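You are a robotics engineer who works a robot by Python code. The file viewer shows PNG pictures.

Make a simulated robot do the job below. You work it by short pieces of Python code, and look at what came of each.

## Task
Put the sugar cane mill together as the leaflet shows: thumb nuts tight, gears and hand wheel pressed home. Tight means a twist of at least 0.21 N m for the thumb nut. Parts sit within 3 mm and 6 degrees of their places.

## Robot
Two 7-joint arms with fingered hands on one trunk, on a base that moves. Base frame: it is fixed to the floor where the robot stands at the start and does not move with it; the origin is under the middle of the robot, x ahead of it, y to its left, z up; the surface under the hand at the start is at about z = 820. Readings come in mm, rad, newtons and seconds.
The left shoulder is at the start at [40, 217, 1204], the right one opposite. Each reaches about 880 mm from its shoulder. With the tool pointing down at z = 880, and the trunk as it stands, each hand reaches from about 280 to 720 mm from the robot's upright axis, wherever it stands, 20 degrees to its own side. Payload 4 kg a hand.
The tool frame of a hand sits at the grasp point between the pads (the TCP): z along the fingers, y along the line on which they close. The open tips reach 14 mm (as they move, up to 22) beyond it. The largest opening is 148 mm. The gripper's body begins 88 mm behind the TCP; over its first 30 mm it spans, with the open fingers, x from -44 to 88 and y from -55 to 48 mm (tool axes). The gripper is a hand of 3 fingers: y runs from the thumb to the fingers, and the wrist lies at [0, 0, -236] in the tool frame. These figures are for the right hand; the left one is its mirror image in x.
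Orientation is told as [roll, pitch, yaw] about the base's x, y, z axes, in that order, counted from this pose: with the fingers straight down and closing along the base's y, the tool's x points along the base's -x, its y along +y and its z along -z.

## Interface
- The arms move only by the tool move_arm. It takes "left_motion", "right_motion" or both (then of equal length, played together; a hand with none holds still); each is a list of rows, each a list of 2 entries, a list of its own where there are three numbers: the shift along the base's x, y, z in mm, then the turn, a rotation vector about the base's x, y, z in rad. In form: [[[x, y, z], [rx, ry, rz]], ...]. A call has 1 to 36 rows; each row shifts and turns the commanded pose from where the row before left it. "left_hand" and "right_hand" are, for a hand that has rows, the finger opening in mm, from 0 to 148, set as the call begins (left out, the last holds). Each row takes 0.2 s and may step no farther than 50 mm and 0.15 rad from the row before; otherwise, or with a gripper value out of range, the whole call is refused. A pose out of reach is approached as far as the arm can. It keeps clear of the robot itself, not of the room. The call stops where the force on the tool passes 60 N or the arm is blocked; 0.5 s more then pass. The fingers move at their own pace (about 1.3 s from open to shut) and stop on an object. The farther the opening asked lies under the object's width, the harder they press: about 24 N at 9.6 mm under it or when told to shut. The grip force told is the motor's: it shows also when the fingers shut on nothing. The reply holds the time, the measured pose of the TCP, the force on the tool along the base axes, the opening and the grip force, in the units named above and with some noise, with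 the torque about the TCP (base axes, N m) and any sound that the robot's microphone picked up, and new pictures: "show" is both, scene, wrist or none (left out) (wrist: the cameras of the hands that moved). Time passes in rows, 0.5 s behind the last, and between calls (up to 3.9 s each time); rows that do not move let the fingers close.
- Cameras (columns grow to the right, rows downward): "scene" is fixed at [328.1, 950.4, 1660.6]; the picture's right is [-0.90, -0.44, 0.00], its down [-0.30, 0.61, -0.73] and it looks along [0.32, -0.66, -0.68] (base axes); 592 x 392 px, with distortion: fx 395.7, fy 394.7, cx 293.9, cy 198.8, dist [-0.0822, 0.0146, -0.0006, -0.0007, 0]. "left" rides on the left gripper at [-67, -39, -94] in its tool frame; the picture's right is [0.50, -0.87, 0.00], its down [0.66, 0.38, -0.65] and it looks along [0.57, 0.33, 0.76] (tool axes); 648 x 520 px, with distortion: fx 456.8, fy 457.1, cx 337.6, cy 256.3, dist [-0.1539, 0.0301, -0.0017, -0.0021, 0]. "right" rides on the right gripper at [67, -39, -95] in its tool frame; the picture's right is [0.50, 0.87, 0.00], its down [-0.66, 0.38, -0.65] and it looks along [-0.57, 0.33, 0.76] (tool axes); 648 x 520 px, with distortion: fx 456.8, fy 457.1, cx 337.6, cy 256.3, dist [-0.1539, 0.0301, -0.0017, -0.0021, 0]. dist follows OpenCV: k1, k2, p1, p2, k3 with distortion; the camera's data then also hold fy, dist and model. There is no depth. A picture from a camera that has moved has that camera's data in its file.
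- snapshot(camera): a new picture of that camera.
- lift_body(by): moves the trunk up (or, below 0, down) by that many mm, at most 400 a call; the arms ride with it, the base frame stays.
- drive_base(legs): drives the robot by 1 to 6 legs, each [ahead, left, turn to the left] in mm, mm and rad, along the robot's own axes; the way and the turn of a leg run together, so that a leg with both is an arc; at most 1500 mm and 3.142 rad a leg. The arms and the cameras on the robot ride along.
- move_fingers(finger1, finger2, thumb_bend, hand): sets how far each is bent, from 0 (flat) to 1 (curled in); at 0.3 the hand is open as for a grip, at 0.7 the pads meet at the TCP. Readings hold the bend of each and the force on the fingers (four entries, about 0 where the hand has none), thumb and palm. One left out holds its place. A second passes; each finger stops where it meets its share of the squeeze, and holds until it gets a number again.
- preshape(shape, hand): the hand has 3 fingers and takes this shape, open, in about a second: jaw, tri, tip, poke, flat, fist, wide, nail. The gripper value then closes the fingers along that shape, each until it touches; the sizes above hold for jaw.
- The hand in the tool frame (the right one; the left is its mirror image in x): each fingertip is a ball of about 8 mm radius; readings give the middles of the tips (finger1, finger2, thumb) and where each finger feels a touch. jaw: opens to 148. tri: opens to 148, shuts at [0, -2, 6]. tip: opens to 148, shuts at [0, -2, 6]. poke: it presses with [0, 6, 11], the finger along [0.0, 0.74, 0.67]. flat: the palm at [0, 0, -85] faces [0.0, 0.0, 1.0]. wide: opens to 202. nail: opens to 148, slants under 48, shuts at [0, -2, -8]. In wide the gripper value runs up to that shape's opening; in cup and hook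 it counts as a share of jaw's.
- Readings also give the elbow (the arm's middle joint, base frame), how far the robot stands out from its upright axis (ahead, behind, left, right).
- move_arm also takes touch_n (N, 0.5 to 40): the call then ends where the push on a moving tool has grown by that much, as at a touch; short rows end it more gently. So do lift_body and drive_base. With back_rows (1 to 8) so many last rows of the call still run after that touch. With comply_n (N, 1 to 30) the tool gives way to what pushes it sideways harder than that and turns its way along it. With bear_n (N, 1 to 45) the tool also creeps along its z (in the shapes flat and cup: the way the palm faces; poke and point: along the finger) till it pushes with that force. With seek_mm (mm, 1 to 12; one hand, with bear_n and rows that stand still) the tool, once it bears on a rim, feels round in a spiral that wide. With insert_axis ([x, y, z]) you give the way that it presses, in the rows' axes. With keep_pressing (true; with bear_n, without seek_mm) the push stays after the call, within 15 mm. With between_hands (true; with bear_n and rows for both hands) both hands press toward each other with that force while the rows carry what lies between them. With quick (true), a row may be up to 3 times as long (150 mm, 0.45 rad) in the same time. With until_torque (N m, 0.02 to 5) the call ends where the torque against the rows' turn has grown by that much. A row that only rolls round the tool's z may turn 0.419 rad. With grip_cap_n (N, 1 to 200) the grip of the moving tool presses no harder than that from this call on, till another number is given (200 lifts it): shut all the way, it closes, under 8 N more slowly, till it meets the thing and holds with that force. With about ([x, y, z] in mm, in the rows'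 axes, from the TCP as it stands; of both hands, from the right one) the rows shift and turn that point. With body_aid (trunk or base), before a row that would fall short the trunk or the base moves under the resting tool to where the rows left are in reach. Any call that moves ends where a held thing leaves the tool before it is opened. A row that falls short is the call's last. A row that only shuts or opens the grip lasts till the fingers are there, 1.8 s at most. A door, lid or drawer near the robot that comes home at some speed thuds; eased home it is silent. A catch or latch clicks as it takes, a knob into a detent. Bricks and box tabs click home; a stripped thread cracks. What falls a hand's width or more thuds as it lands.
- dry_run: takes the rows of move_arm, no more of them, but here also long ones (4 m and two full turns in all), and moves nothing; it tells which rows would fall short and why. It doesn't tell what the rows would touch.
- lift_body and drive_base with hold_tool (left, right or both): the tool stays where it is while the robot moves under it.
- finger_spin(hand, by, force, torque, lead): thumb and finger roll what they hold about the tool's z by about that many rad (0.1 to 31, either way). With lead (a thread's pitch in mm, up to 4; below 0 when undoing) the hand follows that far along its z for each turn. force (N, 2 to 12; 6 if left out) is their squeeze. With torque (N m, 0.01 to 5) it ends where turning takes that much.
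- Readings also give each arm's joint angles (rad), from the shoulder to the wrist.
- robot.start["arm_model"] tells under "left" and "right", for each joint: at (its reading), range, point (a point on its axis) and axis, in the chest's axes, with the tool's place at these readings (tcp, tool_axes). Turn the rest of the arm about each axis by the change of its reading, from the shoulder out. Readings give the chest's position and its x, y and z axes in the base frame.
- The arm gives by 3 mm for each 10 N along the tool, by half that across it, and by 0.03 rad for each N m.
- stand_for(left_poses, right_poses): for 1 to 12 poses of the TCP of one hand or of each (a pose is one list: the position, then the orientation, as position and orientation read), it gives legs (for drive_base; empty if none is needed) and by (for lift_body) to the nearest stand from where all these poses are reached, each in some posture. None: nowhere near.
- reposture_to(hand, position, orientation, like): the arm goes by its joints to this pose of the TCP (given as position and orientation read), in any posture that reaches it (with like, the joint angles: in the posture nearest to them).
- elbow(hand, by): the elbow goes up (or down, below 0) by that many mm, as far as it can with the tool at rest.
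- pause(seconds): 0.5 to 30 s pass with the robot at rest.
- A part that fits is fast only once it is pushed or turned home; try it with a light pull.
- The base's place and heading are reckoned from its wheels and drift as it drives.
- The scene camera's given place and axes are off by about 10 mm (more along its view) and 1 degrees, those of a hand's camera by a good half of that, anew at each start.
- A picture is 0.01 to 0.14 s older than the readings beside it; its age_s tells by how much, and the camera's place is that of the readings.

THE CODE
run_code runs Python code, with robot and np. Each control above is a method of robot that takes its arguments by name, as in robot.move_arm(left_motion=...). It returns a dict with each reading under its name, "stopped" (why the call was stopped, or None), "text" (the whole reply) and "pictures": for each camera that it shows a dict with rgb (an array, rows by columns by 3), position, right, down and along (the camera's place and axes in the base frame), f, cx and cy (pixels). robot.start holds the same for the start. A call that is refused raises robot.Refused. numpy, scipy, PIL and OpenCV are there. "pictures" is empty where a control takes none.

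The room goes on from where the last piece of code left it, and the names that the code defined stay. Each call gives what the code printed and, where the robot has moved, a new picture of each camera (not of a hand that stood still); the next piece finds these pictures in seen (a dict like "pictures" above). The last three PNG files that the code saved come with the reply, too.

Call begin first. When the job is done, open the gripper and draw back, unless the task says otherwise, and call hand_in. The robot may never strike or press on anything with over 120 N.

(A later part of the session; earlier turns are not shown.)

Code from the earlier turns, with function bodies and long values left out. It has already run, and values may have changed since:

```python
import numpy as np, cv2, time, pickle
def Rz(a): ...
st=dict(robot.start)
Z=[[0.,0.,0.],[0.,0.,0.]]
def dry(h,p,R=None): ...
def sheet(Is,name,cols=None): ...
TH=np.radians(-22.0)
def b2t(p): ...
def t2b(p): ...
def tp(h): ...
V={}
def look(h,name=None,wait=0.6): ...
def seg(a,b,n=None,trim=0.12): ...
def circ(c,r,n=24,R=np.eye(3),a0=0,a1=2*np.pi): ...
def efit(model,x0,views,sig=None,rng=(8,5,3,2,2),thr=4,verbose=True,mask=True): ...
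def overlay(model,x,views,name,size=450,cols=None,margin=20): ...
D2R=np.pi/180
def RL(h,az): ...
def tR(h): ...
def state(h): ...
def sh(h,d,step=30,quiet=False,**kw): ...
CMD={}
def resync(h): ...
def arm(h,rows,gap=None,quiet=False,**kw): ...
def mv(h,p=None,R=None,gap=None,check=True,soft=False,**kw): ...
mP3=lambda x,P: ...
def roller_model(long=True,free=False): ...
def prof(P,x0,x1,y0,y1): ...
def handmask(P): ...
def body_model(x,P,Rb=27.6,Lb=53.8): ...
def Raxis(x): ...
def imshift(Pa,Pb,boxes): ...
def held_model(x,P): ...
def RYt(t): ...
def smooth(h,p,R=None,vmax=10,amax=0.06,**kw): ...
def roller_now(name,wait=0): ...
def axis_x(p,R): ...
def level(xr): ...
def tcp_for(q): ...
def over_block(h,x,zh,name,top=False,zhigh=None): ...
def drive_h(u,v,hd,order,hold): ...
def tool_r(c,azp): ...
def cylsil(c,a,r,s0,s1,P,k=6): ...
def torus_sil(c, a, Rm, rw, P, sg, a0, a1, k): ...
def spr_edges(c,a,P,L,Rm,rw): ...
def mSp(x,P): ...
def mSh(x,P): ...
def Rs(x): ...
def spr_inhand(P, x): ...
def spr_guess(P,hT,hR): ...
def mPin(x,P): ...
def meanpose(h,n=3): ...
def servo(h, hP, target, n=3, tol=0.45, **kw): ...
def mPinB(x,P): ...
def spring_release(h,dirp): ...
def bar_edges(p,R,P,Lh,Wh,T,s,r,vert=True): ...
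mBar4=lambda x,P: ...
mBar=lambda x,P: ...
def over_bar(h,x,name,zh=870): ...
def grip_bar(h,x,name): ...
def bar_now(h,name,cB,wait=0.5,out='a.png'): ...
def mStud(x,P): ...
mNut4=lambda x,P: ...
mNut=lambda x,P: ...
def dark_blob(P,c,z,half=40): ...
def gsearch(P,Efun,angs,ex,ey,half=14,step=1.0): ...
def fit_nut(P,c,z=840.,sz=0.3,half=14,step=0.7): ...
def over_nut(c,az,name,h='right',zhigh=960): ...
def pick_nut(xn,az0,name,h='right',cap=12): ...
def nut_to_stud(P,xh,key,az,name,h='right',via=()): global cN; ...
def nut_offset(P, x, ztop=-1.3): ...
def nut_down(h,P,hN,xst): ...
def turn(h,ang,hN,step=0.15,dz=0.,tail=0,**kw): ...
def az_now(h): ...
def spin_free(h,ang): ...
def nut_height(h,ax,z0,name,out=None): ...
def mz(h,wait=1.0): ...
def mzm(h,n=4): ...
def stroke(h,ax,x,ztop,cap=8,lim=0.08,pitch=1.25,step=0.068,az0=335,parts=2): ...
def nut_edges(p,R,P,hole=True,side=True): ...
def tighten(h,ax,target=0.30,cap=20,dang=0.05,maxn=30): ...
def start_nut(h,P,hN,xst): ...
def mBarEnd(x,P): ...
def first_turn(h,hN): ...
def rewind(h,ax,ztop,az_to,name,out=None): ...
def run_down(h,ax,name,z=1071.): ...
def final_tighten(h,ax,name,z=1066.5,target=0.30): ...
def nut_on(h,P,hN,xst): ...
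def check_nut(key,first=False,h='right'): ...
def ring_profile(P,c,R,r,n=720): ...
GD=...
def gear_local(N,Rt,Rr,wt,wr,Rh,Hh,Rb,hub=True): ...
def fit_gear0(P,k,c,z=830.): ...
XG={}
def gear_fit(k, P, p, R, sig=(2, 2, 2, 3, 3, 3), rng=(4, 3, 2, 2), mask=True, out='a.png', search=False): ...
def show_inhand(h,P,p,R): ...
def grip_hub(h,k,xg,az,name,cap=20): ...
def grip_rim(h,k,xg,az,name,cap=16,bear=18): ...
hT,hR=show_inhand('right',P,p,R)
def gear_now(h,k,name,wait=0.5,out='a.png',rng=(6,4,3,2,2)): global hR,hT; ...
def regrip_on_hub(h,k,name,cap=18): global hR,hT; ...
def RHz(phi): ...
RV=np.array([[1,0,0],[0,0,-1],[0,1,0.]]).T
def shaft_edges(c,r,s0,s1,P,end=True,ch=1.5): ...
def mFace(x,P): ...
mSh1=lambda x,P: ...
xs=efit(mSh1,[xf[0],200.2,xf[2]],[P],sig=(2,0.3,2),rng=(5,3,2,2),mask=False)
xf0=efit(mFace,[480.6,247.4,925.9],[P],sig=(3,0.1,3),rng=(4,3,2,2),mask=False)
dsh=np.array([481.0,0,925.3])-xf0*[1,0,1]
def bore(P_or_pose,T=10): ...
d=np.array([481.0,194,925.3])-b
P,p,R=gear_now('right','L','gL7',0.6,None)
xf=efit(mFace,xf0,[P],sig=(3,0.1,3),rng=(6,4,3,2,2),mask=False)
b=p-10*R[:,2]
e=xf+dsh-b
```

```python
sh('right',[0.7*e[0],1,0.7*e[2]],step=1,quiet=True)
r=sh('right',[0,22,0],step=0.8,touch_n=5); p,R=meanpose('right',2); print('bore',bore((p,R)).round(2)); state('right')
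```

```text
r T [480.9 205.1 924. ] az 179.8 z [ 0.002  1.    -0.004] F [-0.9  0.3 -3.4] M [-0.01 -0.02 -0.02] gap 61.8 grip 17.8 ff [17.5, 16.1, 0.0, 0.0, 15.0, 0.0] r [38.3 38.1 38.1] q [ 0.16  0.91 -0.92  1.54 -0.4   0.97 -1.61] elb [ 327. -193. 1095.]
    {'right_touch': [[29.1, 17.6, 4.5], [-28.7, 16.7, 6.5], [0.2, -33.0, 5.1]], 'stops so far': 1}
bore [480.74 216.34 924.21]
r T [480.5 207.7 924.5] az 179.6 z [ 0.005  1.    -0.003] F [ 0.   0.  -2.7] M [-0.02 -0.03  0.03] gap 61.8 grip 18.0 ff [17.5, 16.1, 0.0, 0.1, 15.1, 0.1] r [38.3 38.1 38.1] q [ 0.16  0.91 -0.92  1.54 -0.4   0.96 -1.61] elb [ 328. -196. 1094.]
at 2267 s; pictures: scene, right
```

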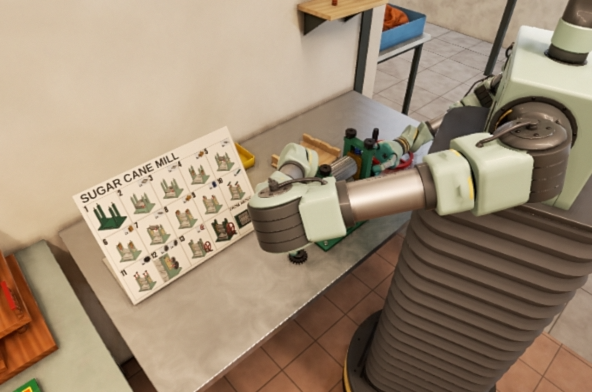

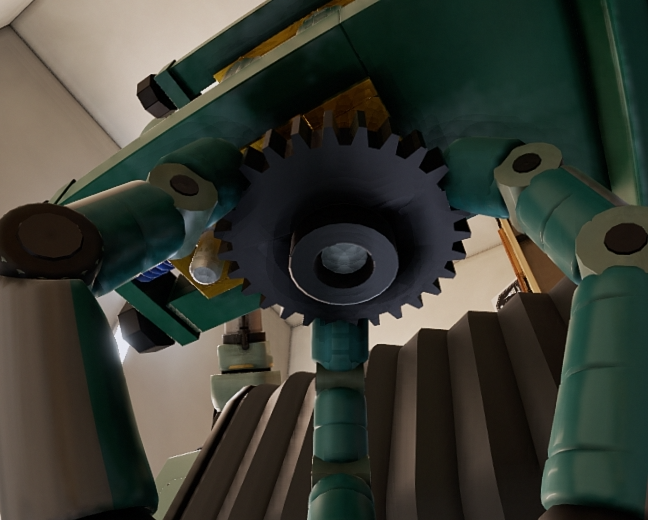

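```python
r=sh('right',[0,32,0],step=0.9,touch_n=6); print(r.get('heard')); p,R=meanpose('right',2); print('bore',bore((p,R)).round(2)); state('right')
```

```text
r T [479.2 236.3 924.8] az 179.6 z [ 0.005  1.    -0.002] F [ 0.9 -1.9 -2.5] M [-0.01 -0.03  0.05] gap 61.8 grip 18.5 ff [17.8, 18.7, 0.1, 0.1, 15.5, 0.0] r [38.3 38.1 38.1] q [ 0.19  0.86 -0.94  1.56 -0.41  0.88 -1.57] elb [ 335. -182. 1083.]
    {'right_touch': [[29.3, 16.8, 4.7], [-29.0, 16.9, 7.1], [0.2, -32.9, 4.7]], 'stops so far': 1}
None
bore [479.24 246.02 924.87]
r T [479.2 236.3 925. ] az 179.9 z [ 0.     1.    -0.003] F [ 0.3 -1.3 -3.8] M [ 0.04 -0.01  0.05] gap 61.8 grip 18.2 ff [18.0, 18.9, 0.1, 0.0, 15.3, 0.0] r [38.3 38.1 38.1] q [ 0.19  0.86 -0.94  1.56 -0.41  0.88 -1.57] elb [ 335. -182. 1083.]
at 2276 s; pictures: scene, right
```

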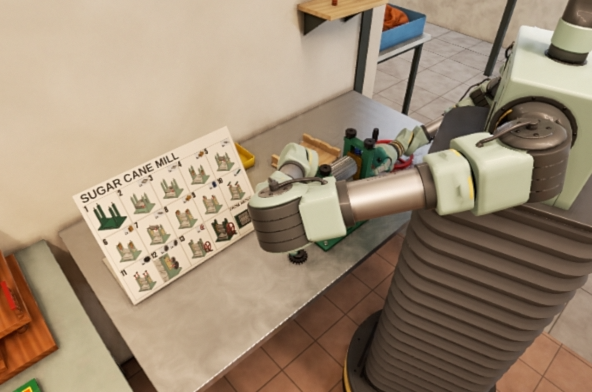

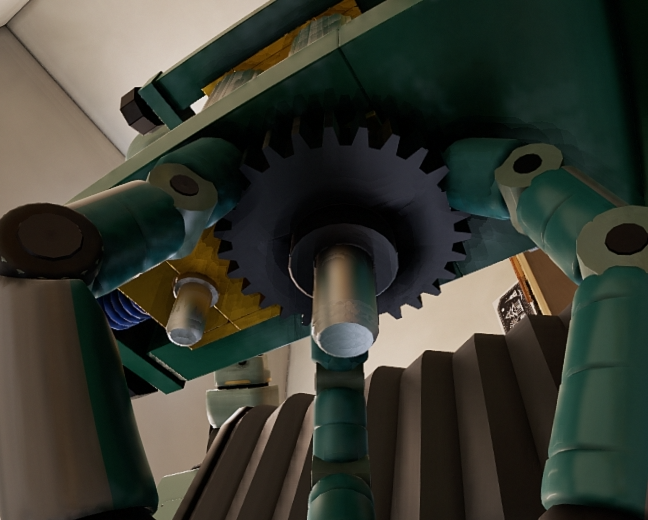

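```python
P,p,R=gear_now('right','L','gL8',0.5,None); print('face',p.round(2))
a=-R[:,2]
def mEnd(x,P):
    c=p+x[0]*R[:,2]+x[1]*R[:,0]+x[2]*R[:,1]; S,Rc=cylsil(c,a,8,3,20,P,8); return np.vstack([S,circ(c,x[3],20,Rc)])
y=efit(mEnd,[35.5,0,0,6.6],[P],sig=(3,0.15,0.15,0.2),rng=(8,5,3,2,2),mask=False); print('shaft end from gear face',y, 'end v',(p+y[0]*R[:,2])[1])
mUp=lambda x,P: np.vstack([shaft_edges(np.array(x[:3]),6,3,16,P,ch=1.3),circ(np.array(x[:3])+[0,x[3],0],7.9,14,RV)])
yu=efit(mUp,[p[0],225.5,p[2]+58.6,18.5],[P],sig=(.2,2,.3,1),rng=(8,5,3,2,2),mask=False)
sheet(overlay(mEnd,y,[P],None,600,margin=30)+overlay(mUp,yu,[P],None,600,margin=30),'a.png')
```

```text
fit [ 0.58  0.41 -0.37  0.21 -0.07 -0.08] n [133] med 0.24 sd [0.08 0.11 0.05 0.1  0.09 0.05]
  in tool [ 0.72 -0.25  0.09] axis [-0.002  0.003 -1.   ] [[33.2, 19.0, 5.2], [-32.8, 19.3, 5.9], [-0.5, -38.1, 4.8]] [18.2, 18.4, 0.1, 0.0, 15.8, 0.0]
face [479.76 236.52 924.5 ]
fit [34.2   0.05 -0.01  6.47] n [35] med 0.26 sd [0.12 0.03 0.14 0.04]
shaft end from gear face [34.202  0.052 -0.015  6.469] end v 202.32238976564304
fit [479.7  226.69 983.31  19.58] n [47] med 0.24 sd [0.14 0.19 0.19 0.14]
at 2277 s; pictures: scene, a.png
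```

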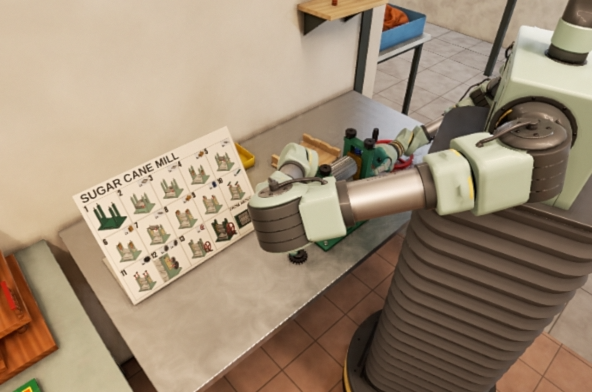

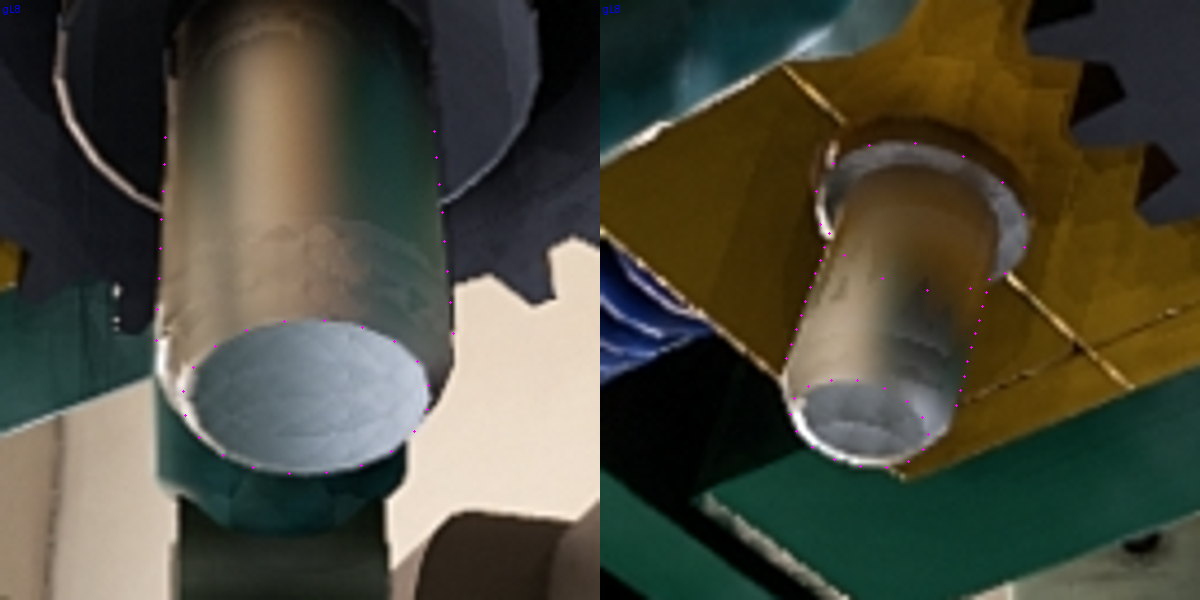

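```python
arm('right',[Z,Z,Z],gap=78,quiet=True); resync('right'); sh('right',[0,-24,0],step=6,quiet=True)
arm('right',[Z,Z,Z],gap=35,quiet=True); resync('right')
mv('right',(480.0,213,924.8),step=3,check=False)
r=sh('right',[0,14,0],step=0.8,touch_n=3)
for f in (10,20,30):
    r=arm('right',[Z]*10,bear_n=f,quiet=True); state('right'); print(f,r.get('heard'),r.get('right_mean force'),st['right_fingertips'])
resync('right'); sh('right',[0,-14,0],step=3)
P=look('right','gL9',0.6); p,R=gear_fit('L',P,p,R,sig=(2,2,2,1,1,3),search=True,out='b.png')
y=efit(mEnd,y,[P],sig=(3,0.15,0.15,0.2),rng=(8,5,3,2,2),mask=False); print('face',p.round(2),'shaft end from gear face',y)
```

```text
r T [480.7 220.9 925.6] az 180.0 z [-0.001  1.    -0.002] F [ 0.1 -1.9  0.3] M [0.04 0.02 0.1 ] gap 36.1 grip 0.1 ff [0.2, 2.7, 0.0, 0.0, 0.0, 0.0] r [25.2 26.5 25.6] q [ 0.17  0.88 -0.92  1.55 -0.42  0.93 -1.58] elb [ 329. -186. 1090.]
    {'right_touch': [None, [-21.1, 13.3, 14.6], None], 'heard': 'snap', 'stops so far': 1, 'stopped in row 15 (right hand)': "the force on the tool changed by as much as was asked; the commanded pose now lies on the row's line, as far along as the tool got"}
r T [480.9 220.9 925.7] az 179.9 z [-0.     1.    -0.002] F [-0.8 -9.9  2.7] M [-0.01  0.03  0.15] gap 35.4 grip 0.0 ff [3.5, 6.6, 0.0, 0.0, 0.0, 0.0] r [25.6 25.9 25.6] q [ 0.18  0.88 -0.93  1.55 -0.42  0.93 -1.58] elb [ 329. -187. 1092.]
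10 None [-4.29, -8.13, 2.09] [[21.4, 14.0, 6.1], [-22.1, 13.5, 6.1], [-0.5, -25.6, 6.0]]
r T [481.5 221.9 925.5] az -179.8 z [-0.001  1.     0.003] F [ -2.3 -20.7   3.5] M [0.1  0.12 0.07] gap 33.5 grip 0.2 ff [4.4, 9.6, 0.1, 0.1, 6.0, 0.0] r [25.6 25.9 24.1] q [ 0.18  0.88 -0.93  1.54 -0.42  0.93 -1.57] elb [ 329. -184. 1090.]
20 None [-8.2, -16.43, 2.97] [[21.4, 14.0, 6.1], [-22.1, 13.5, 6.1], [0.0, -24.1, 6.1]]
r T [481.4 222.3 925.4] az 180.0 z [0.001 1.    0.001] F [ -2.5 -30.    4.7] M [0.09 0.08 0.11] gap 35.5 grip 0.1 ff [8.9, 12.9, 0.0, 0.0, 7.8, 0.0] r [25.6 25.9 24.1] q [ 0.18  0.87 -0.93  1.55 -0.42  0.92 -1.57] elb [ 333. -186. 1088.]
30 None [-13.53, -25.28, 4.54] [[21.4, 14.0, 6.1], [-22.1, 13.5, 6.1], [0.0, -24.1, 6.1]]
r T [480.6 220.4 925.3] az -179.9 z [-0.001  1.     0.001] F [-0.9 -2.8  1.4] M [-0.06  0.04  0.  ] gap 33.1 grip 0.0 ff [2.8, 0.1, 0.0, 0.1, 0.1, 0.1] r [25.7 24.8 26. ] q [ 0.17  0.88 -0.92  1.54 -0.42  0.94 -1.58] elb [ 328. -187. 1091.]
    {'right_touch': [[21.0, 11.3, 15.9], None, None], 'stops so far': 1}
fit [ 0.23 -1.13 -0.27 -0.21  0.22  0.07] n [113] med 0.25 sd [0.1  0.16 0.06 0.13 0.14 0.05]
fit [33.97 -0.11 -0.04  6.45] n [35] med 0.23 sd [0.15 0.03 0.14 0.04]
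face [479.99 235.39 924.24] shaft end from gear face [33.965 -0.106 -0.044  6.452]
at 2296 s; pictures: scene, right, b.png
```

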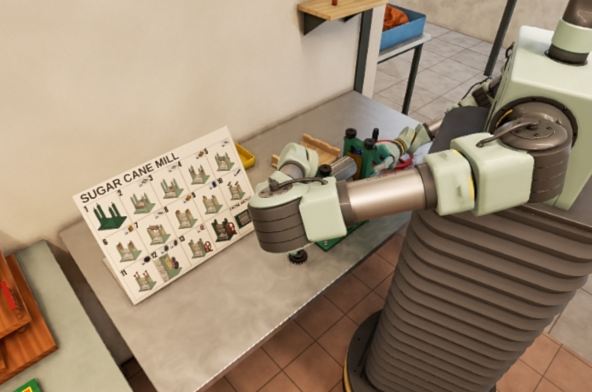

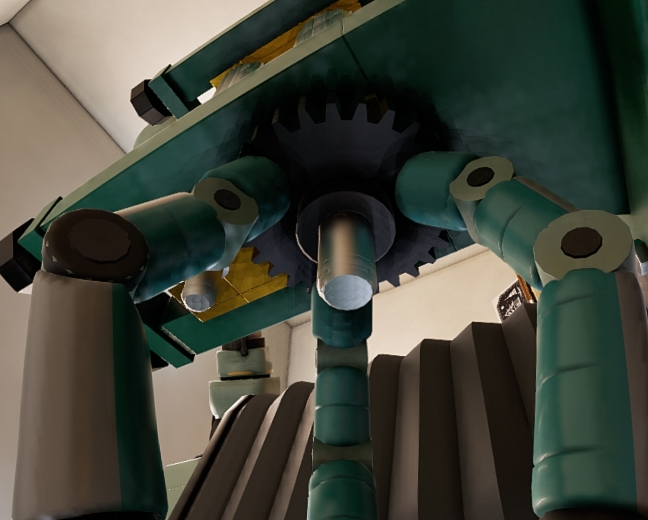

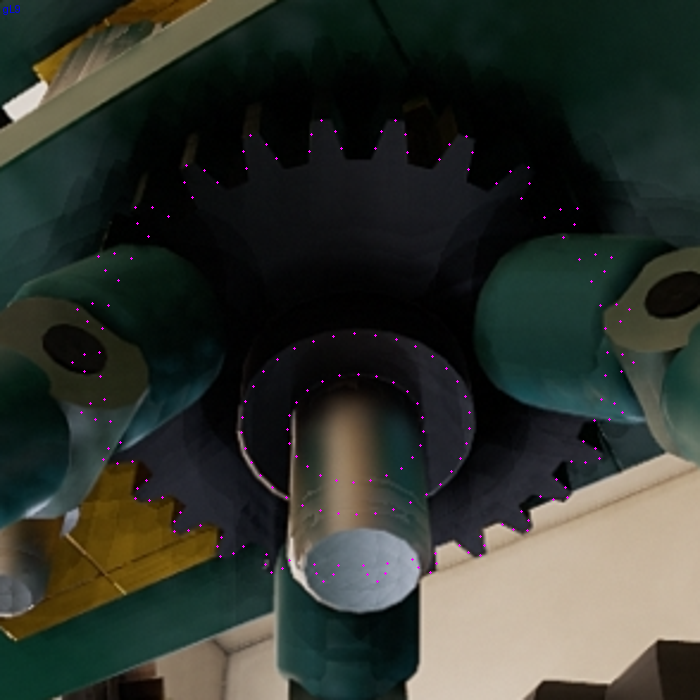

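```python
resync('right')
r=sh('right',[0,-60,0],step=5)
print(tp('right'), tp('left'))
import inspect
print(GD,XG)
```

```text
r T [480.4 162.8 925.3] az -180.0 z [0.    1.    0.001] F [-0.1 -0.1 -0.2] M [-0.01 -0.05  0.02] gap 34.9 grip 0.1 ff [0.0, 0.0, 0.0, 0.0, 0.0, 0.1] r [25.4 25.9 26. ] q [ 0.1   0.96 -0.87  1.49 -0.43  1.11 -1.67] elb [ 320. -213. 1112.]
    {'stops so far': 1}
[480.421 162.763 925.3  ] [437.039 535.394 902.5  ]
{'L': {'N': 28, 'Rt': np.float64(36.87428893183455), 'Rr': np.float64(31.774288931834548), 'wt': np.float64(1.032227826138145), 'wr': np.float64(2.1763072619796273), 'Rh': np.float64(14.304175546860366), 'Hh': np.float64(9.254562229922639), 'Rb': np.float64(8.562850267601483)}, 'S': {'N': 19, 'Rt': np.float64(25.73582410682729), 'Rr': np.float64(20.635824106827293), 'wt': np.float64(1.1015314595720906), 'wr': np.float64(2.1432211158949763), 'Rh': np.float64(14.58719236497853), 'Hh': np.float64(9.104667979314671), 'Rb': np.float64(6.415793164025888)}} {'L': array([ 462.199, -208.611,  830.   ,    8.126]), 'S': array([429.796, 530.422, 830.   ,  13.313])}
at 2299 s; pictures: scene, right
```

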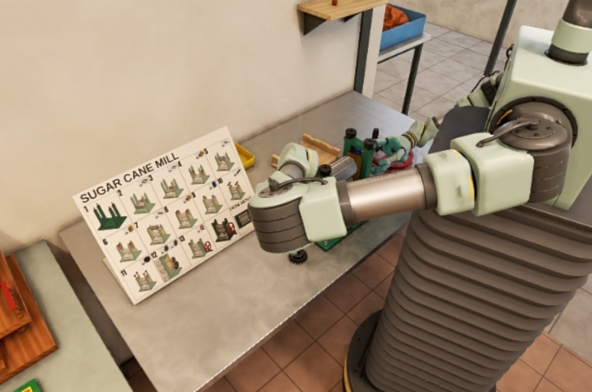

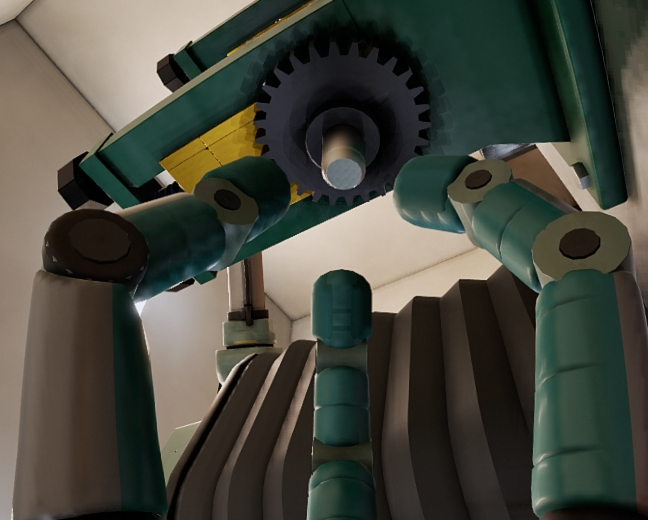

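```python
smooth('right',(480,110,945),vmax=12)
smooth('right',(500,40,975),RL('right',150),vmax=15,amax=0.1)
state('right')
for p in [(355,530,863),(355,300,863),(360,130,863),(400,90,836),(450,40,836),(547,-26,848)]:
    for az in (-110,-150,-180,150):
        t=dry('left',t2b(np.array(p,float)),RL('left',az))['text']
        print(p,az,'every row' in t, '' if 'every row' in t else t[:150])
state('left')
```

```text
r T [498.7  39.3 975.3] az 150.0 z [ 0.001  0.003 -1.   ] F [0.2 0.4 0. ] M [ 0.04  0.01 -0.03] gap 34.9 grip 0.1 ff [0.1, 0.0, 0.0, 0.0, 0.0, 0.1] r [25.4 25.9 26. ] q [ 0.96  1.22 -1.31  2.27 -2.48  1.75  0.32] elb [ 418. -227. 1255.]
(355, 530, 863) -110 True 
(355, 530, 863) -150 True 
(355, 530, 863) -180 True 
(355, 530, 863) 150 True 
(355, 300, 863) -110 True 
(355, 300, 863) -150 True 
(355, 300, 863) -180 True 
(355, 300, 863) 150 True 
(360, 130, 863) -110 True 
(360, 130, 863) -150 True 
(360, 130, 863) -180 False left hand would fall short: row 7 (row 7: the arm would meet the robot's body; short by 46.0 mm and 0.14 rad; the last pose is in reach with the trunk
(360, 130, 863) 150 False left hand would fall short: row 9 (row 9: the arm would meet the robot's body; short by 16.0 mm and 0.07 rad; the last pose is in reach with the trunk
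(400, 90, 836) -110 False left hand would fall short: row 8 (row 8: the arm would meet the robot's body; short by 43.0 mm and 0.0 rad; no clear posture reaches the last pose fr
(400, 90, 836) -150 False left hand would fall short: row 8 (row 8: the arm would meet the robot's body; short by 44.0 mm and 0.07 rad; no clear posture reaches the last pose f
(400, 90, 836) -180 False left hand would fall short: row 8 (row 8: the arm would meet the robot's body; short by 46.0 mm and 0.122 rad; no clear posture reaches the last pose 
(400, 90, 836) 150 False left hand would fall short: row 9 (row 9: the arm would meet the robot's body; short by 48.0 mm and 0.192 rad; no clear posture reaches the last pose 
(450, 40, 836) -110 False left hand would fall short: row 8, 9 (row 8: the arm would meet the robot's body; short by 47.0 mm and 0.0 rad; no clear posture reaches the last pose
(450, 40, 836) -150 False left hand would fall short: row 8, 9 (row 8: the arm would meet the robot's body; short by 47.0 mm and 0.052 rad; no clear posture reaches the last po
(450, 40, 836) -180 False left hand would fall short: row 8, 9 (row 8: the arm would meet the robot's body; short by 47.0 mm and 0.122 rad; no clear posture reaches the last po
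(450, 40, 836) 150 False left hand would fall short: row 8, 9 (row 8: the arm would meet the robot's body; short by 50.0 mm and 0.175 rad; no clear posture reaches the last po
(547, -26, 848) -110 False left hand would fall short: row 7, 8, 9, 10 (row 7: the arm would meet the robot's body; short by 21.0 mm and 0.0 rad; no clear posture reaches the la
(547, -26, 848) -150 False left hand would fall short: row 7, 8, 9, 10 (row 7: the arm would meet the robot's body; short by 21.0 mm and 0.035 rad; no clear posture reaches the 
(547, -26, 848) -180 False left hand would fall short: row 7, 8, 9, 10 (row 7: the arm would meet the robot's body; short by 21.0 mm and 0.052 rad; no clear posture reaches the 
(547, -26, 848) 150 False left hand would fall short: row 7, 8, 9, 10 (row 7: the arm would meet the robot's body; short by 21.0 mm and 0.07 rad; no clear posture reaches the l
l T [437.1 535.4 902.4] az -109.9 z [ 0.001  0.004 -1.   ] F [ 0.4  0.6 -0.1] M [-0.02 -0.01 -0.02] gap 69.6 grip 0.1 ff [0.0, 0.0, 0.1, 0.0, 0.1, 0.0] r [42.5 42.9 42.9] q [ 1.29  0.61 -1.83  1.82 -2.34  1.47  0.7 ] elb [ 259.  728. 1242.]
at 2306 s; pictures: scene, right
```

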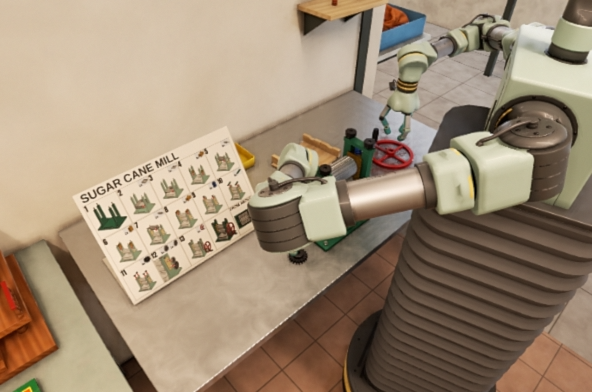

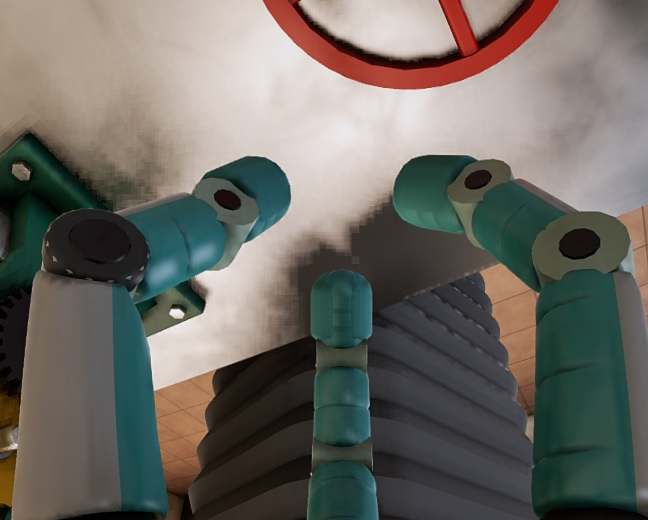

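```python
for p in [(365,170,836),(375,170,836),(385,165,836),(375,150,836)]:
    for h,azs in (('left',(-90,-110,-130)),('right',(120,150,180,210))):
        print(p,h,[(az,'every row' in dry(h,t2b(np.array(p,float)),RL(h,az))['text']) for az in azs])
P=look('left','fr1',0)
from PIL import Image
Image.fromarray(P['rgb']).save('a.png')
print(list(V.keys())[-40:])
```

```text
(365, 170, 836) left [(-90, True), (-110, True), (-130, True)]
(365, 170, 836) right [(120, True), (150, True), (180, True), (210, True)]
(375, 170, 836) left [(-90, True), (-110, True), (-130, True)]
(375, 170, 836) right [(120, True), (150, True), (180, True), (210, True)]
(385, 165, 836) left [(-90, True), (-110, True), (-130, True)]
(385, 165, 836) right [(120, True), (150, True), (180, True), (210, True)]
(375, 150, 836) left [(-90, True), (-110, True), (-130, True)]
(375, 150, 836) right [(120, True), (150, True), (180, True), (210, True)]
['n3g', 'n4e0', 'n4e1', 'n4e2', 'n4e3', 'n4e4', 'n4f', 'chkLF', 'chk2LF', 'chkLR', 'chk2LR', 'chkRR', 'chk2RR', 'chkRF', 'chk2RF', 'gL0', 'gS0', 'gL1a', 'gL1b', 'gL1c', 'nail60', 'nail46', 'nail36', 'nail26', 'gL2a', 'gL2b', 'gL2c', 'gL2d', 'gL3a', 'gL3b', 'gL3c', 'gL4a', 'gL4b', 'gL4c', 'gL5', 'gL6', 'gL7', 'gL8', 'gL9', 'fr1']
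at 2306 s; pictures: scene, a.png
```

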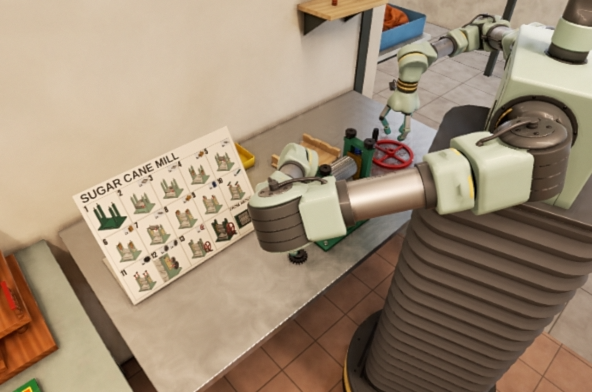

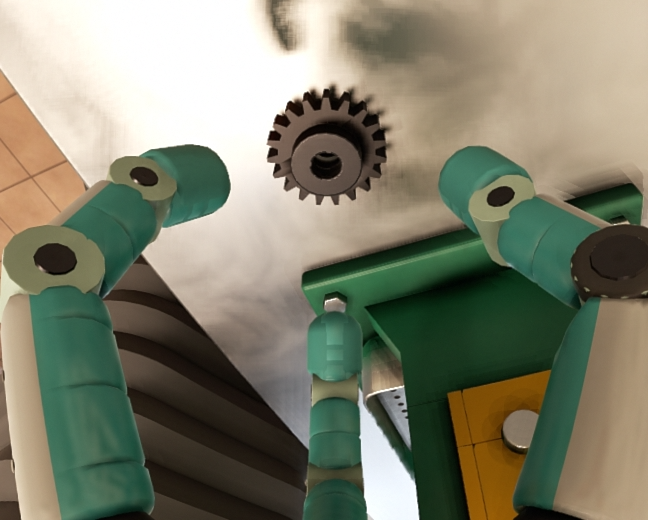

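```python
P,hT,hR=grip_rim('left','S',(429.8,530.4),-110,'gS1')
state('left')
```

```text
fit [-0.38 -0.61 -0.58  0.04 -0.03 -0.21] n [152] med 0.26 sd [0.04 0.1  0.17 0.09 0.09 0.07]
[429.421 530.793 829.424]
l T [429.9 531.  836.6] az -109.9 z [-0.001  0.004 -1.   ] F [0.7 0.5 0. ] M [-0.02  0.02  0.01] gap 58.6 grip 0.0 ff [0.0, 0.4, 0.1, 0.0, 0.0, 0.0] r [37.2 38.4 37. ] q [ 1.16  0.56 -1.84  1.69 -2.4   1.36  0.72] elb [ 257.  710. 1202.]
    {'left_touch': [None, [34.0, 16.9, 15.2], None], 'stops so far': 1, 'stopped in row 20 (left hand)': "the force on the tool changed by as much as was asked; the commanded pose now lies on the row's line, as far along as the tool got"}
l T [430.2 530.2 834.6] az -109.8 z [-0.005  0.002 -1.   ] F [-3.  -1.  19.1] M [-0.02  0.35  0.04] gap 58.7 grip 0.1 ff [9.7, 9.3, 0.1, 0.1, 0.1, 0.1] r [37.2 36.9 38.2] q [ 1.15  0.56 -1.83  1.67 -2.39  1.36  0.7 ] elb [ 256.  709. 1199.]
l T [431.3 529.4 833.3] az -109.9 z [ 0.006  0.008 -1.   ] F [-1.   1.3 18.8] M [0.1  0.02 0.  ] gap 46.2 grip 16.6 ff [18.6, 15.6, 0.0, 0.0, 18.0, 0.0] r [30.7 27.5 24.5] q [ 1.15  0.56 -1.83  1.67 -2.41  1.35  0.71] elb [ 256.  710. 1196.]
[[-26.3, 15.8, 4.3], [23.8, 13.8, 4.1], [-0.1, -24.5, 4.4]]
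fit [ 0.05 -0.03  0.16  0.    0.18 -0.04] n [127] med 0.28 sd [0.06 0.13 0.16 0.15 0.15 0.09]
  in tool [-0.62  2.53  3.7 ] axis [-0.006 -0.012 -1.   ] [[-26.3, 15.8, 4.3], [23.8, 13.8, 4.1], [-0.1, -24.5, 4.4]] [18.6, 15.9, 0.0, 0.0, 18.0, 0.0]
l T [429.  532.2 833.8] az -109.9 z [ 0.     0.004 -1.   ] F [-0.1 -0.3 -0.9] M [-0.01 -0.02  0.02] gap 45.5 grip 15.9 ff [11.8, 11.2, 0.0, 0.1, 12.1, 0.0] r [30.1 28.1 26.7] q [ 1.15  0.57 -1.84  1.69 -2.41  1.36  0.71] elb [ 255.  714. 1196.]
    {'left_touch': [[-21.0, 12.7, 3.7], [19.3, 10.7, 3.9], [0.1, -20.6, 4.8]], 'stops so far': 1}
fit [-0.11 -0.95 -0.59 -0.32 -0.25  0.58] n [127] med 0.27 sd [0.06 0.13 0.16 0.16 0.16 0.09]
  in tool [0.3  2.8  4.29] axis [-0.012 -0.007 -1.   ] [[-26.1, 14.9, 3.9], [23.9, 13.8, 3.1], [-0.5, -26.7, 3.6]] [12.0, 11.1, 0.1, 0.0, 11.5, 0.0]
l T [429.5 531.4 833.9] az -109.9 z [-0.002  0.004 -1.   ] F [ 0.  -0.5 -1.2] M [0.04 0.04 0.01] gap 45.4 grip 16.2 ff [12.0, 11.1, 0.1, 0.0, 11.5, 0.0] r [30.1 27.6 26.7] q [ 1.15  0.56 -1.84  1.69 -2.41  1.36  0.71] elb [ 256.  710. 1195.]
at 2322 s; pictures: scene, right, left, b.png, a.png
```

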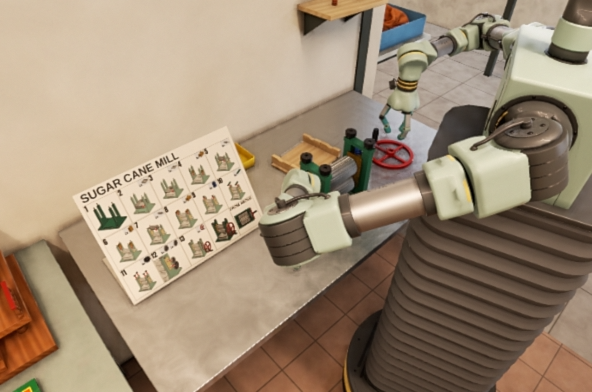

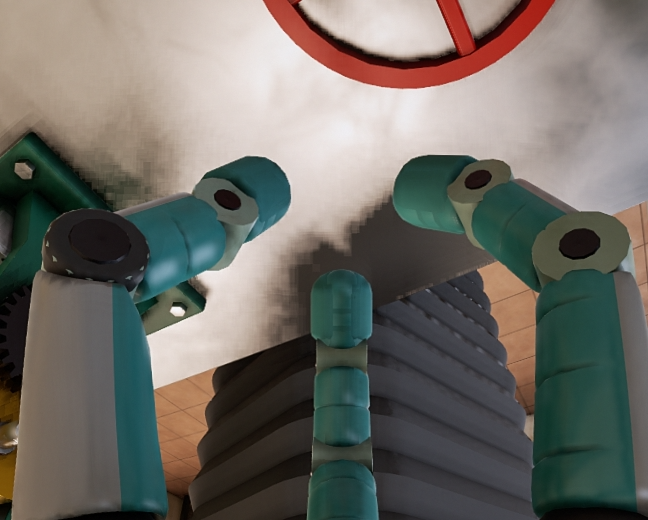

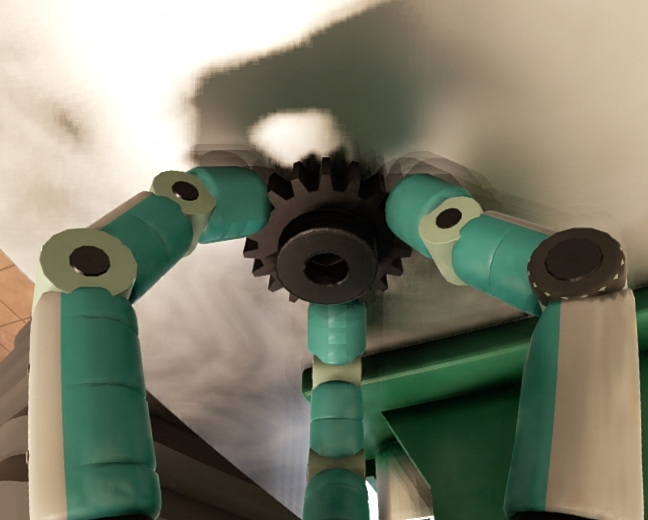

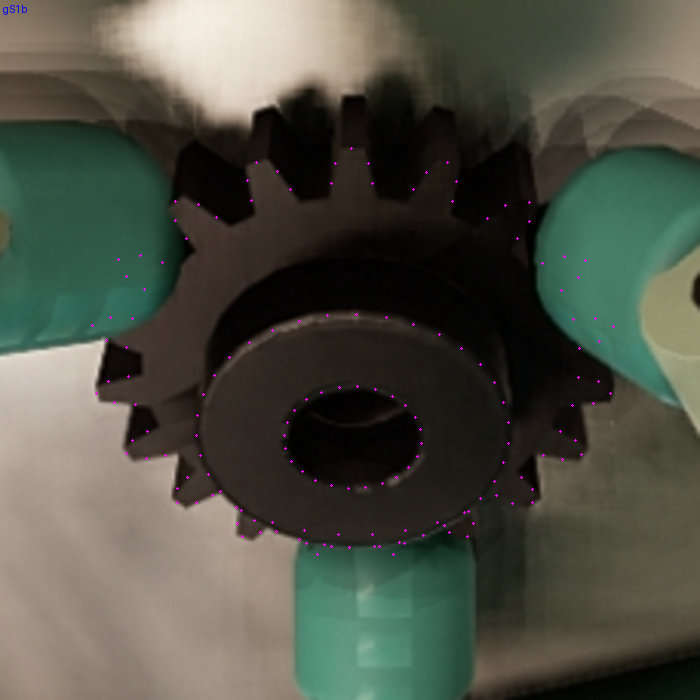

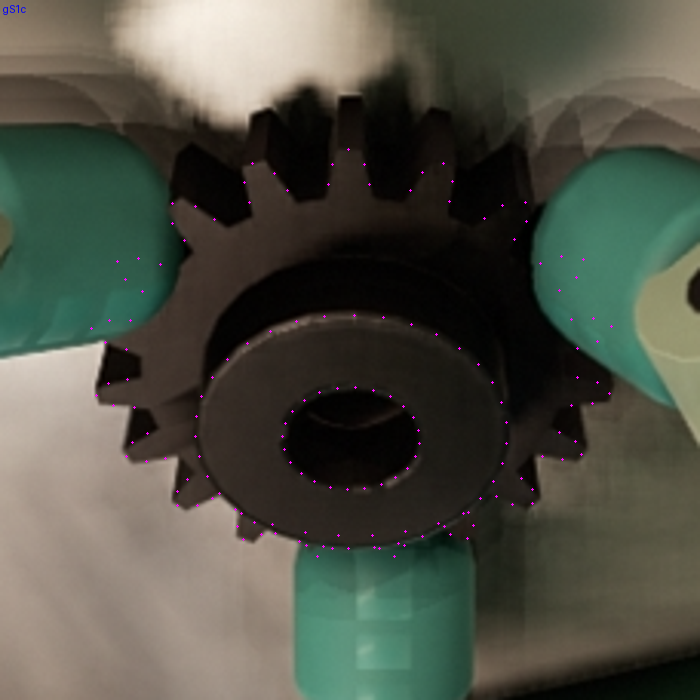

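```python
sh('left',[0,0,6],step=1.5)
P,p,R=gear_now('left','S','gS1d',1.0,None); print(p)
P,p,R=gear_now('left','S','gS1e',3.0); print(p)
```

```text
l T [428.9 532.  840.2] az -109.9 z [ 0.     0.004 -1.   ] F [ 0.4  0.2 -1. ] M [-0.02 -0.01  0.  ] gap 45.4 grip 16.1 ff [12.3, 11.0, 0.0, 0.0, 11.5, 0.1] r [30.1 27.6 24.6] q [ 1.16  0.57 -1.83  1.7  -2.41  1.37  0.72] elb [ 256.  714. 1202.]
    {'left_touch': [[-21.6, 12.7, 3.6], [20.6, 10.9, 3.9], [-0.6, -20.8, 3.6]], 'stops so far': 1}
fit [-0.29  0.39  0.66 -0.11 -0.09 -0.68] n [132] med 0.26 sd [0.06 0.14 0.16 0.15 0.15 0.09]
  in tool [-0.13  3.01  3.63] axis [-0.013 -0.005 -1.   ] [[-26.1, 14.9, 3.9], [23.9, 13.8, 3.1], [-0.2, -24.6, 3.5]] [12.4, 11.1, 0.0, 0.0, 11.5, 0.0]
[425.857 531.532 835.569]
fit [ 0.1  -0.29 -0.12 -0.02 -0.12  0.61] n [128] med 0.26 sd [0.06 0.14 0.17 0.16 0.15 0.09]
  in tool [0.17 2.97 3.75] axis [-0.014 -0.003 -1.   ] [[-26.1, 14.9, 3.9], [23.9, 13.8, 3.1], [0.1, -26.4, 5.2]] [11.7, 11.1, 0.0, 0.0, 11.9, 0.0]
[425.917 531.329 835.349]
at 2328 s; pictures: scene, left, a.png
```

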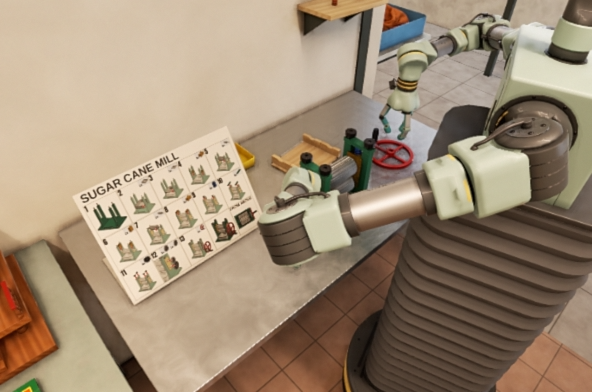

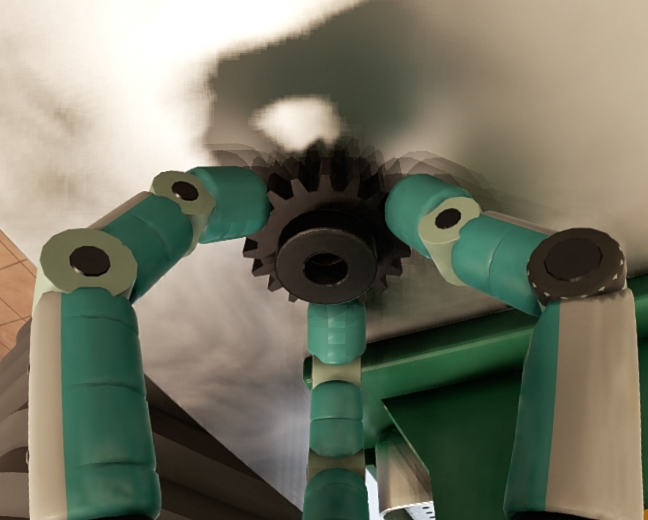

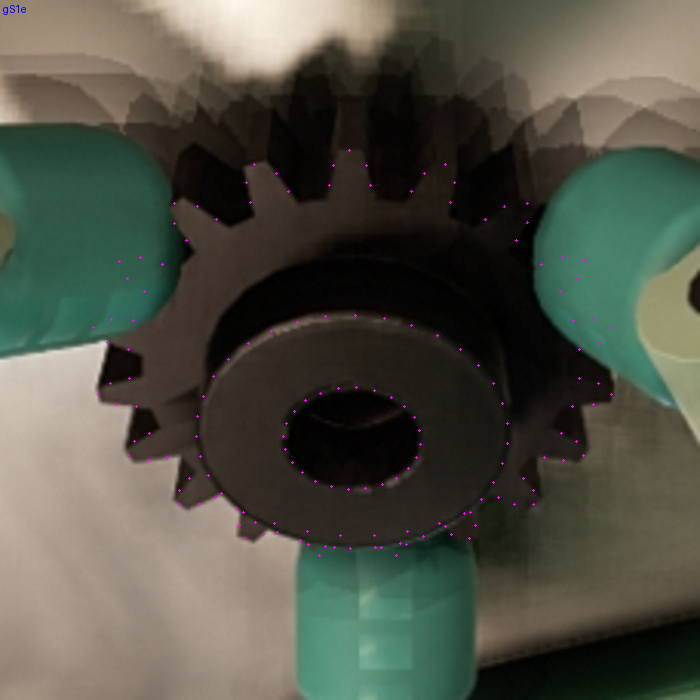

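```python
print([(p,'every row' in dry('left',t2b(np.array(p,float)),RL('left',-65))['text']) for p in [(355,520,852),(355,350,852),(355,170,852),(380,160,836)]])
smooth('left',(400,535,850),vmax=5)
smooth('left',(355,515,852),RL('left',-65),vmax=6,amax=0.06)
P,p,R=gear_now('left','S','gS1f',0.6,None); print(p); state('left')
```

```text
[((355, 520, 852), True), ((355, 350, 852), True), ((355, 170, 852), False), ((380, 160, 836), True)]
fit [-0.01 -0.28 -1.21 -0.15  0.77 -0.77] n [118] med 0.43 sd [0.07 0.16 0.19 0.16 0.16 0.1 ]
  in tool [0.33 3.2  4.95] axis [-0.017 -0.017 -1.   ] [[-26.1, 14.9, 3.9], [23.9, 13.8, 3.1], [0.1, -26.4, 5.2]] [13.3, 10.7, 0.1, 0.0, 12.0, 0.0]
[353.739 510.957 847.449]
l T [355.3 513.8 852.4] az -65.1 z [-0.002  0.    -1.   ] F [-0.4  0.3 -2. ] M [-0.    0.01  0.  ] gap 45.4 grip 15.5 ff [13.3, 10.7, 0.1, 0.0, 12.0, 0.0] r [30.1 27.6 26.4] q [ 0.99  0.69 -1.68  2.   -2.67  1.6   1.54] elb [ 201.  733. 1170.]
at 2335 s; pictures: scene, left
```

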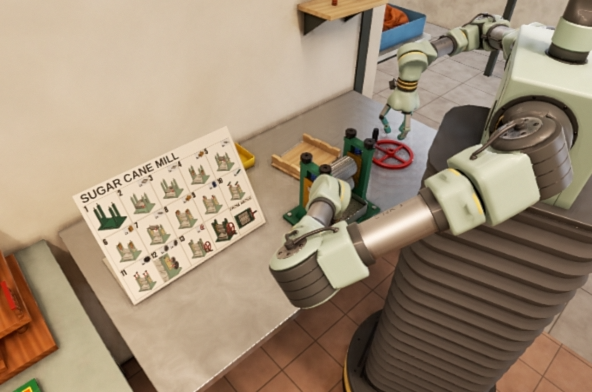

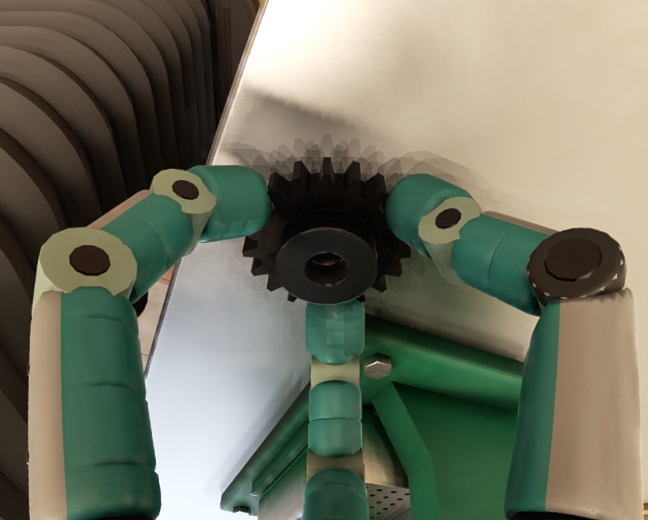

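```python
r=smooth('left',(357,400,853),vmax=6,touch_n=3); print(r['stopped']); state('left')
assert not r['stopped']
r=smooth('left',(358,290,853),RL('left',-75),vmax=6,touch_n=3); print(r['stopped']); state('left')
P,p,R=gear_now('left','S','gS1g',0.5,None); print(p)
print([(p,az,'every row' in dry('left',t2b(np.array(p,float)),RL('left',az))['text']) for p in [(358,200,853),(365,170,853)] for az in (-75,-90,-100)])
```

```text
None
l T [357.7 399.2 851. ] az -65.1 z [-0.002  0.    -1.   ] F [ 0.7  0.1 -1.7] M [ 0.02  0.02 -0.01] gap 45.0 grip 15.8 ff [12.6, 11.4, 0.0, 0.1, 11.7, 0.1] r [30.1 27.6 26.4] q [ 1.01  0.4  -1.78  2.   -2.74  1.71  1.79] elb [ 273.  660. 1148.]
None
l T [358.2 288.9 849.8] az -74.8 z [ 0.001 -0.006 -1.   ] F [ 0.  -0.9 -1.5] M [ 0.02 -0.01  0.01] gap 44.2 grip 16.2 ff [12.0, 11.5, 0.0, 0.0, 11.8, 0.1] r [30.1 26.8 26.4] q [ 1.08  0.09 -1.91  1.88 -2.68  1.67  1.87] elb [ 334.  563. 1153.]
fit [-0.26  0.88  1.35  0.42  0.28  0.68] n [118] med 0.51 sd [0.05 0.16 0.19 0.17 0.16 0.1 ]
  in tool [-0.47  2.76  3.6 ] axis [-0.01  -0.022 -1.   ] [[-26.1, 14.9, 3.9], [23.2, 13.5, 4.2], [0.1, -26.4, 5.2]] [12.0, 11.5, 0.0, 0.1, 11.7, 0.0]
[355.898 286.848 846.605]
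[((358, 200, 853), -75, True), ((358, 200, 853), -90, True), ((358, 200, 853), -100, True), ((365, 170, 853), -75, True), ((365, 170, 853), -90, True), ((365, 170, 853), -100, True)]
at 2347 s; pictures: scene, left
```

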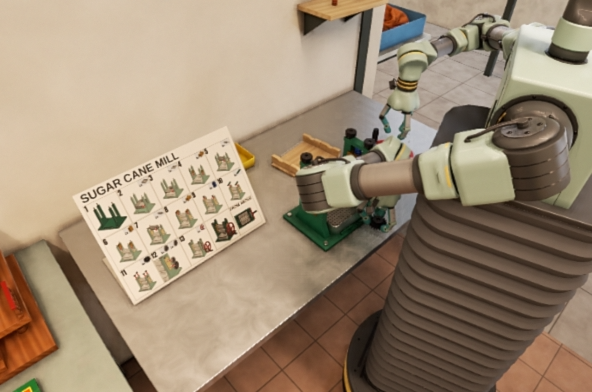

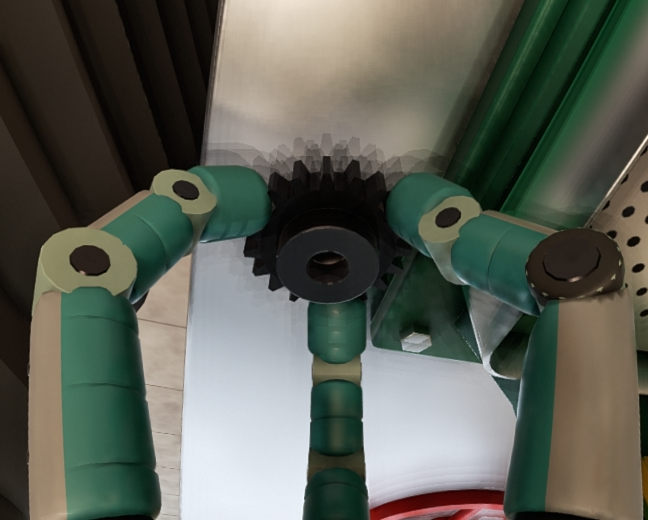

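```python
r=smooth('left',(359,205,852),RL('left',-80),vmax=6,touch_n=3); print(r['stopped']); state('left')
assert not r['stopped']
r=smooth('left',(368,170,846),RL('left',-90),vmax=5,touch_n=3); print(r['stopped']); state('left')
assert not r['stopped']
r=sh('left',[0,0,-18],step=1,touch_n=3)
assert r['stopped']
arm('left',[Z,Z,Z],gap=57,quiet=True); resync('left'); sh('left',[0,0,25],step=4)
P=look('left','gS1h',0.6); p0=tp('left')+tR('left')@hT
x=fit_gear0(P,'S',p0[:2]); p,R=gear_fit('S',P,x[:3],Rz(x[3]*D2R),sig=(3,3,0.3,.1,.1,3)); print(p); XS=p.copy()
```

```text
None
l T [358.6 203.  851.5] az -80.3 z [-0.001  0.    -1.   ] F [-0.2 -0.2 -1.4] M [ 0.03 -0.01  0.02] gap 44.3 grip 15.8 ff [11.8, 11.6, 0.0, 0.0, 11.9, 0.0] r [30.1 26.8 26.4] q [ 1.08 -0.16 -1.96  1.71 -2.6   1.64  1.88] elb [ 358.  476. 1157.]
None
l T [367.5 170.  845.7] az -89.9 z [-0.003  0.001 -1.   ] F [-0.1  1.1 -1.3] M [-0.02  0.03  0.02] gap 43.9 grip 16.1 ff [12.3, 11.8, 0.0, 0.0, 11.9, 0.0] r [30.5 27.2 24.7] q [ 1.08 -0.26 -1.98  1.58 -2.54  1.59  1.7 ] elb [ 355.  440. 1162.]
l T [369.4 169.1 833.8] az -89.9 z [-0.003  0.001 -1.   ] F [-0.4 -0.1 -1.7] M [-0.01 -0.   -0.01] gap 44.2 grip 16.0 ff [12.1, 12.0, 0.0, 0.0, 12.6, 0.1] r [30.5 27.2 24.7] q [ 1.06 -0.26 -1.99  1.54 -2.54  1.57  1.69] elb [ 355.  438. 1153.]
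    {'left_touch': [[-22.2, 13.1, 4.9], [20.0, 10.6, 3.4], [0.4, -20.4, 4.9]], 'stops so far': 1, 'stopped in row 14 (left hand)': "the force on the tool changed by as much as was asked; the commanded pose now lies on the row's line, as far along as the tool got"}
l T [367.2 169.7 858.8] az -89.9 z [-0.001  0.002 -1.   ] F [ 0.1 -0.1 -0.6] M [-0.01  0.01  0.02] gap 57.9 grip 0.1 ff [0.0, 0.0, 0.1, 0.0, 0.0, 0.0] r [36.4 35.6 37.3] q [ 1.11 -0.26 -1.96  1.61 -2.52  1.62  1.71] elb [ 362.  439. 1176.]
    {'stops so far': 1}
fit [-0.25 -0.41 -0.61 -0.01 -0.01  0.51] n [135] med 0.29 sd [0.03 0.12 0.17 0.09 0.09 0.07]
[364.794 168.798 829.386]
at 2362 s; pictures: scene, left, a.png
```

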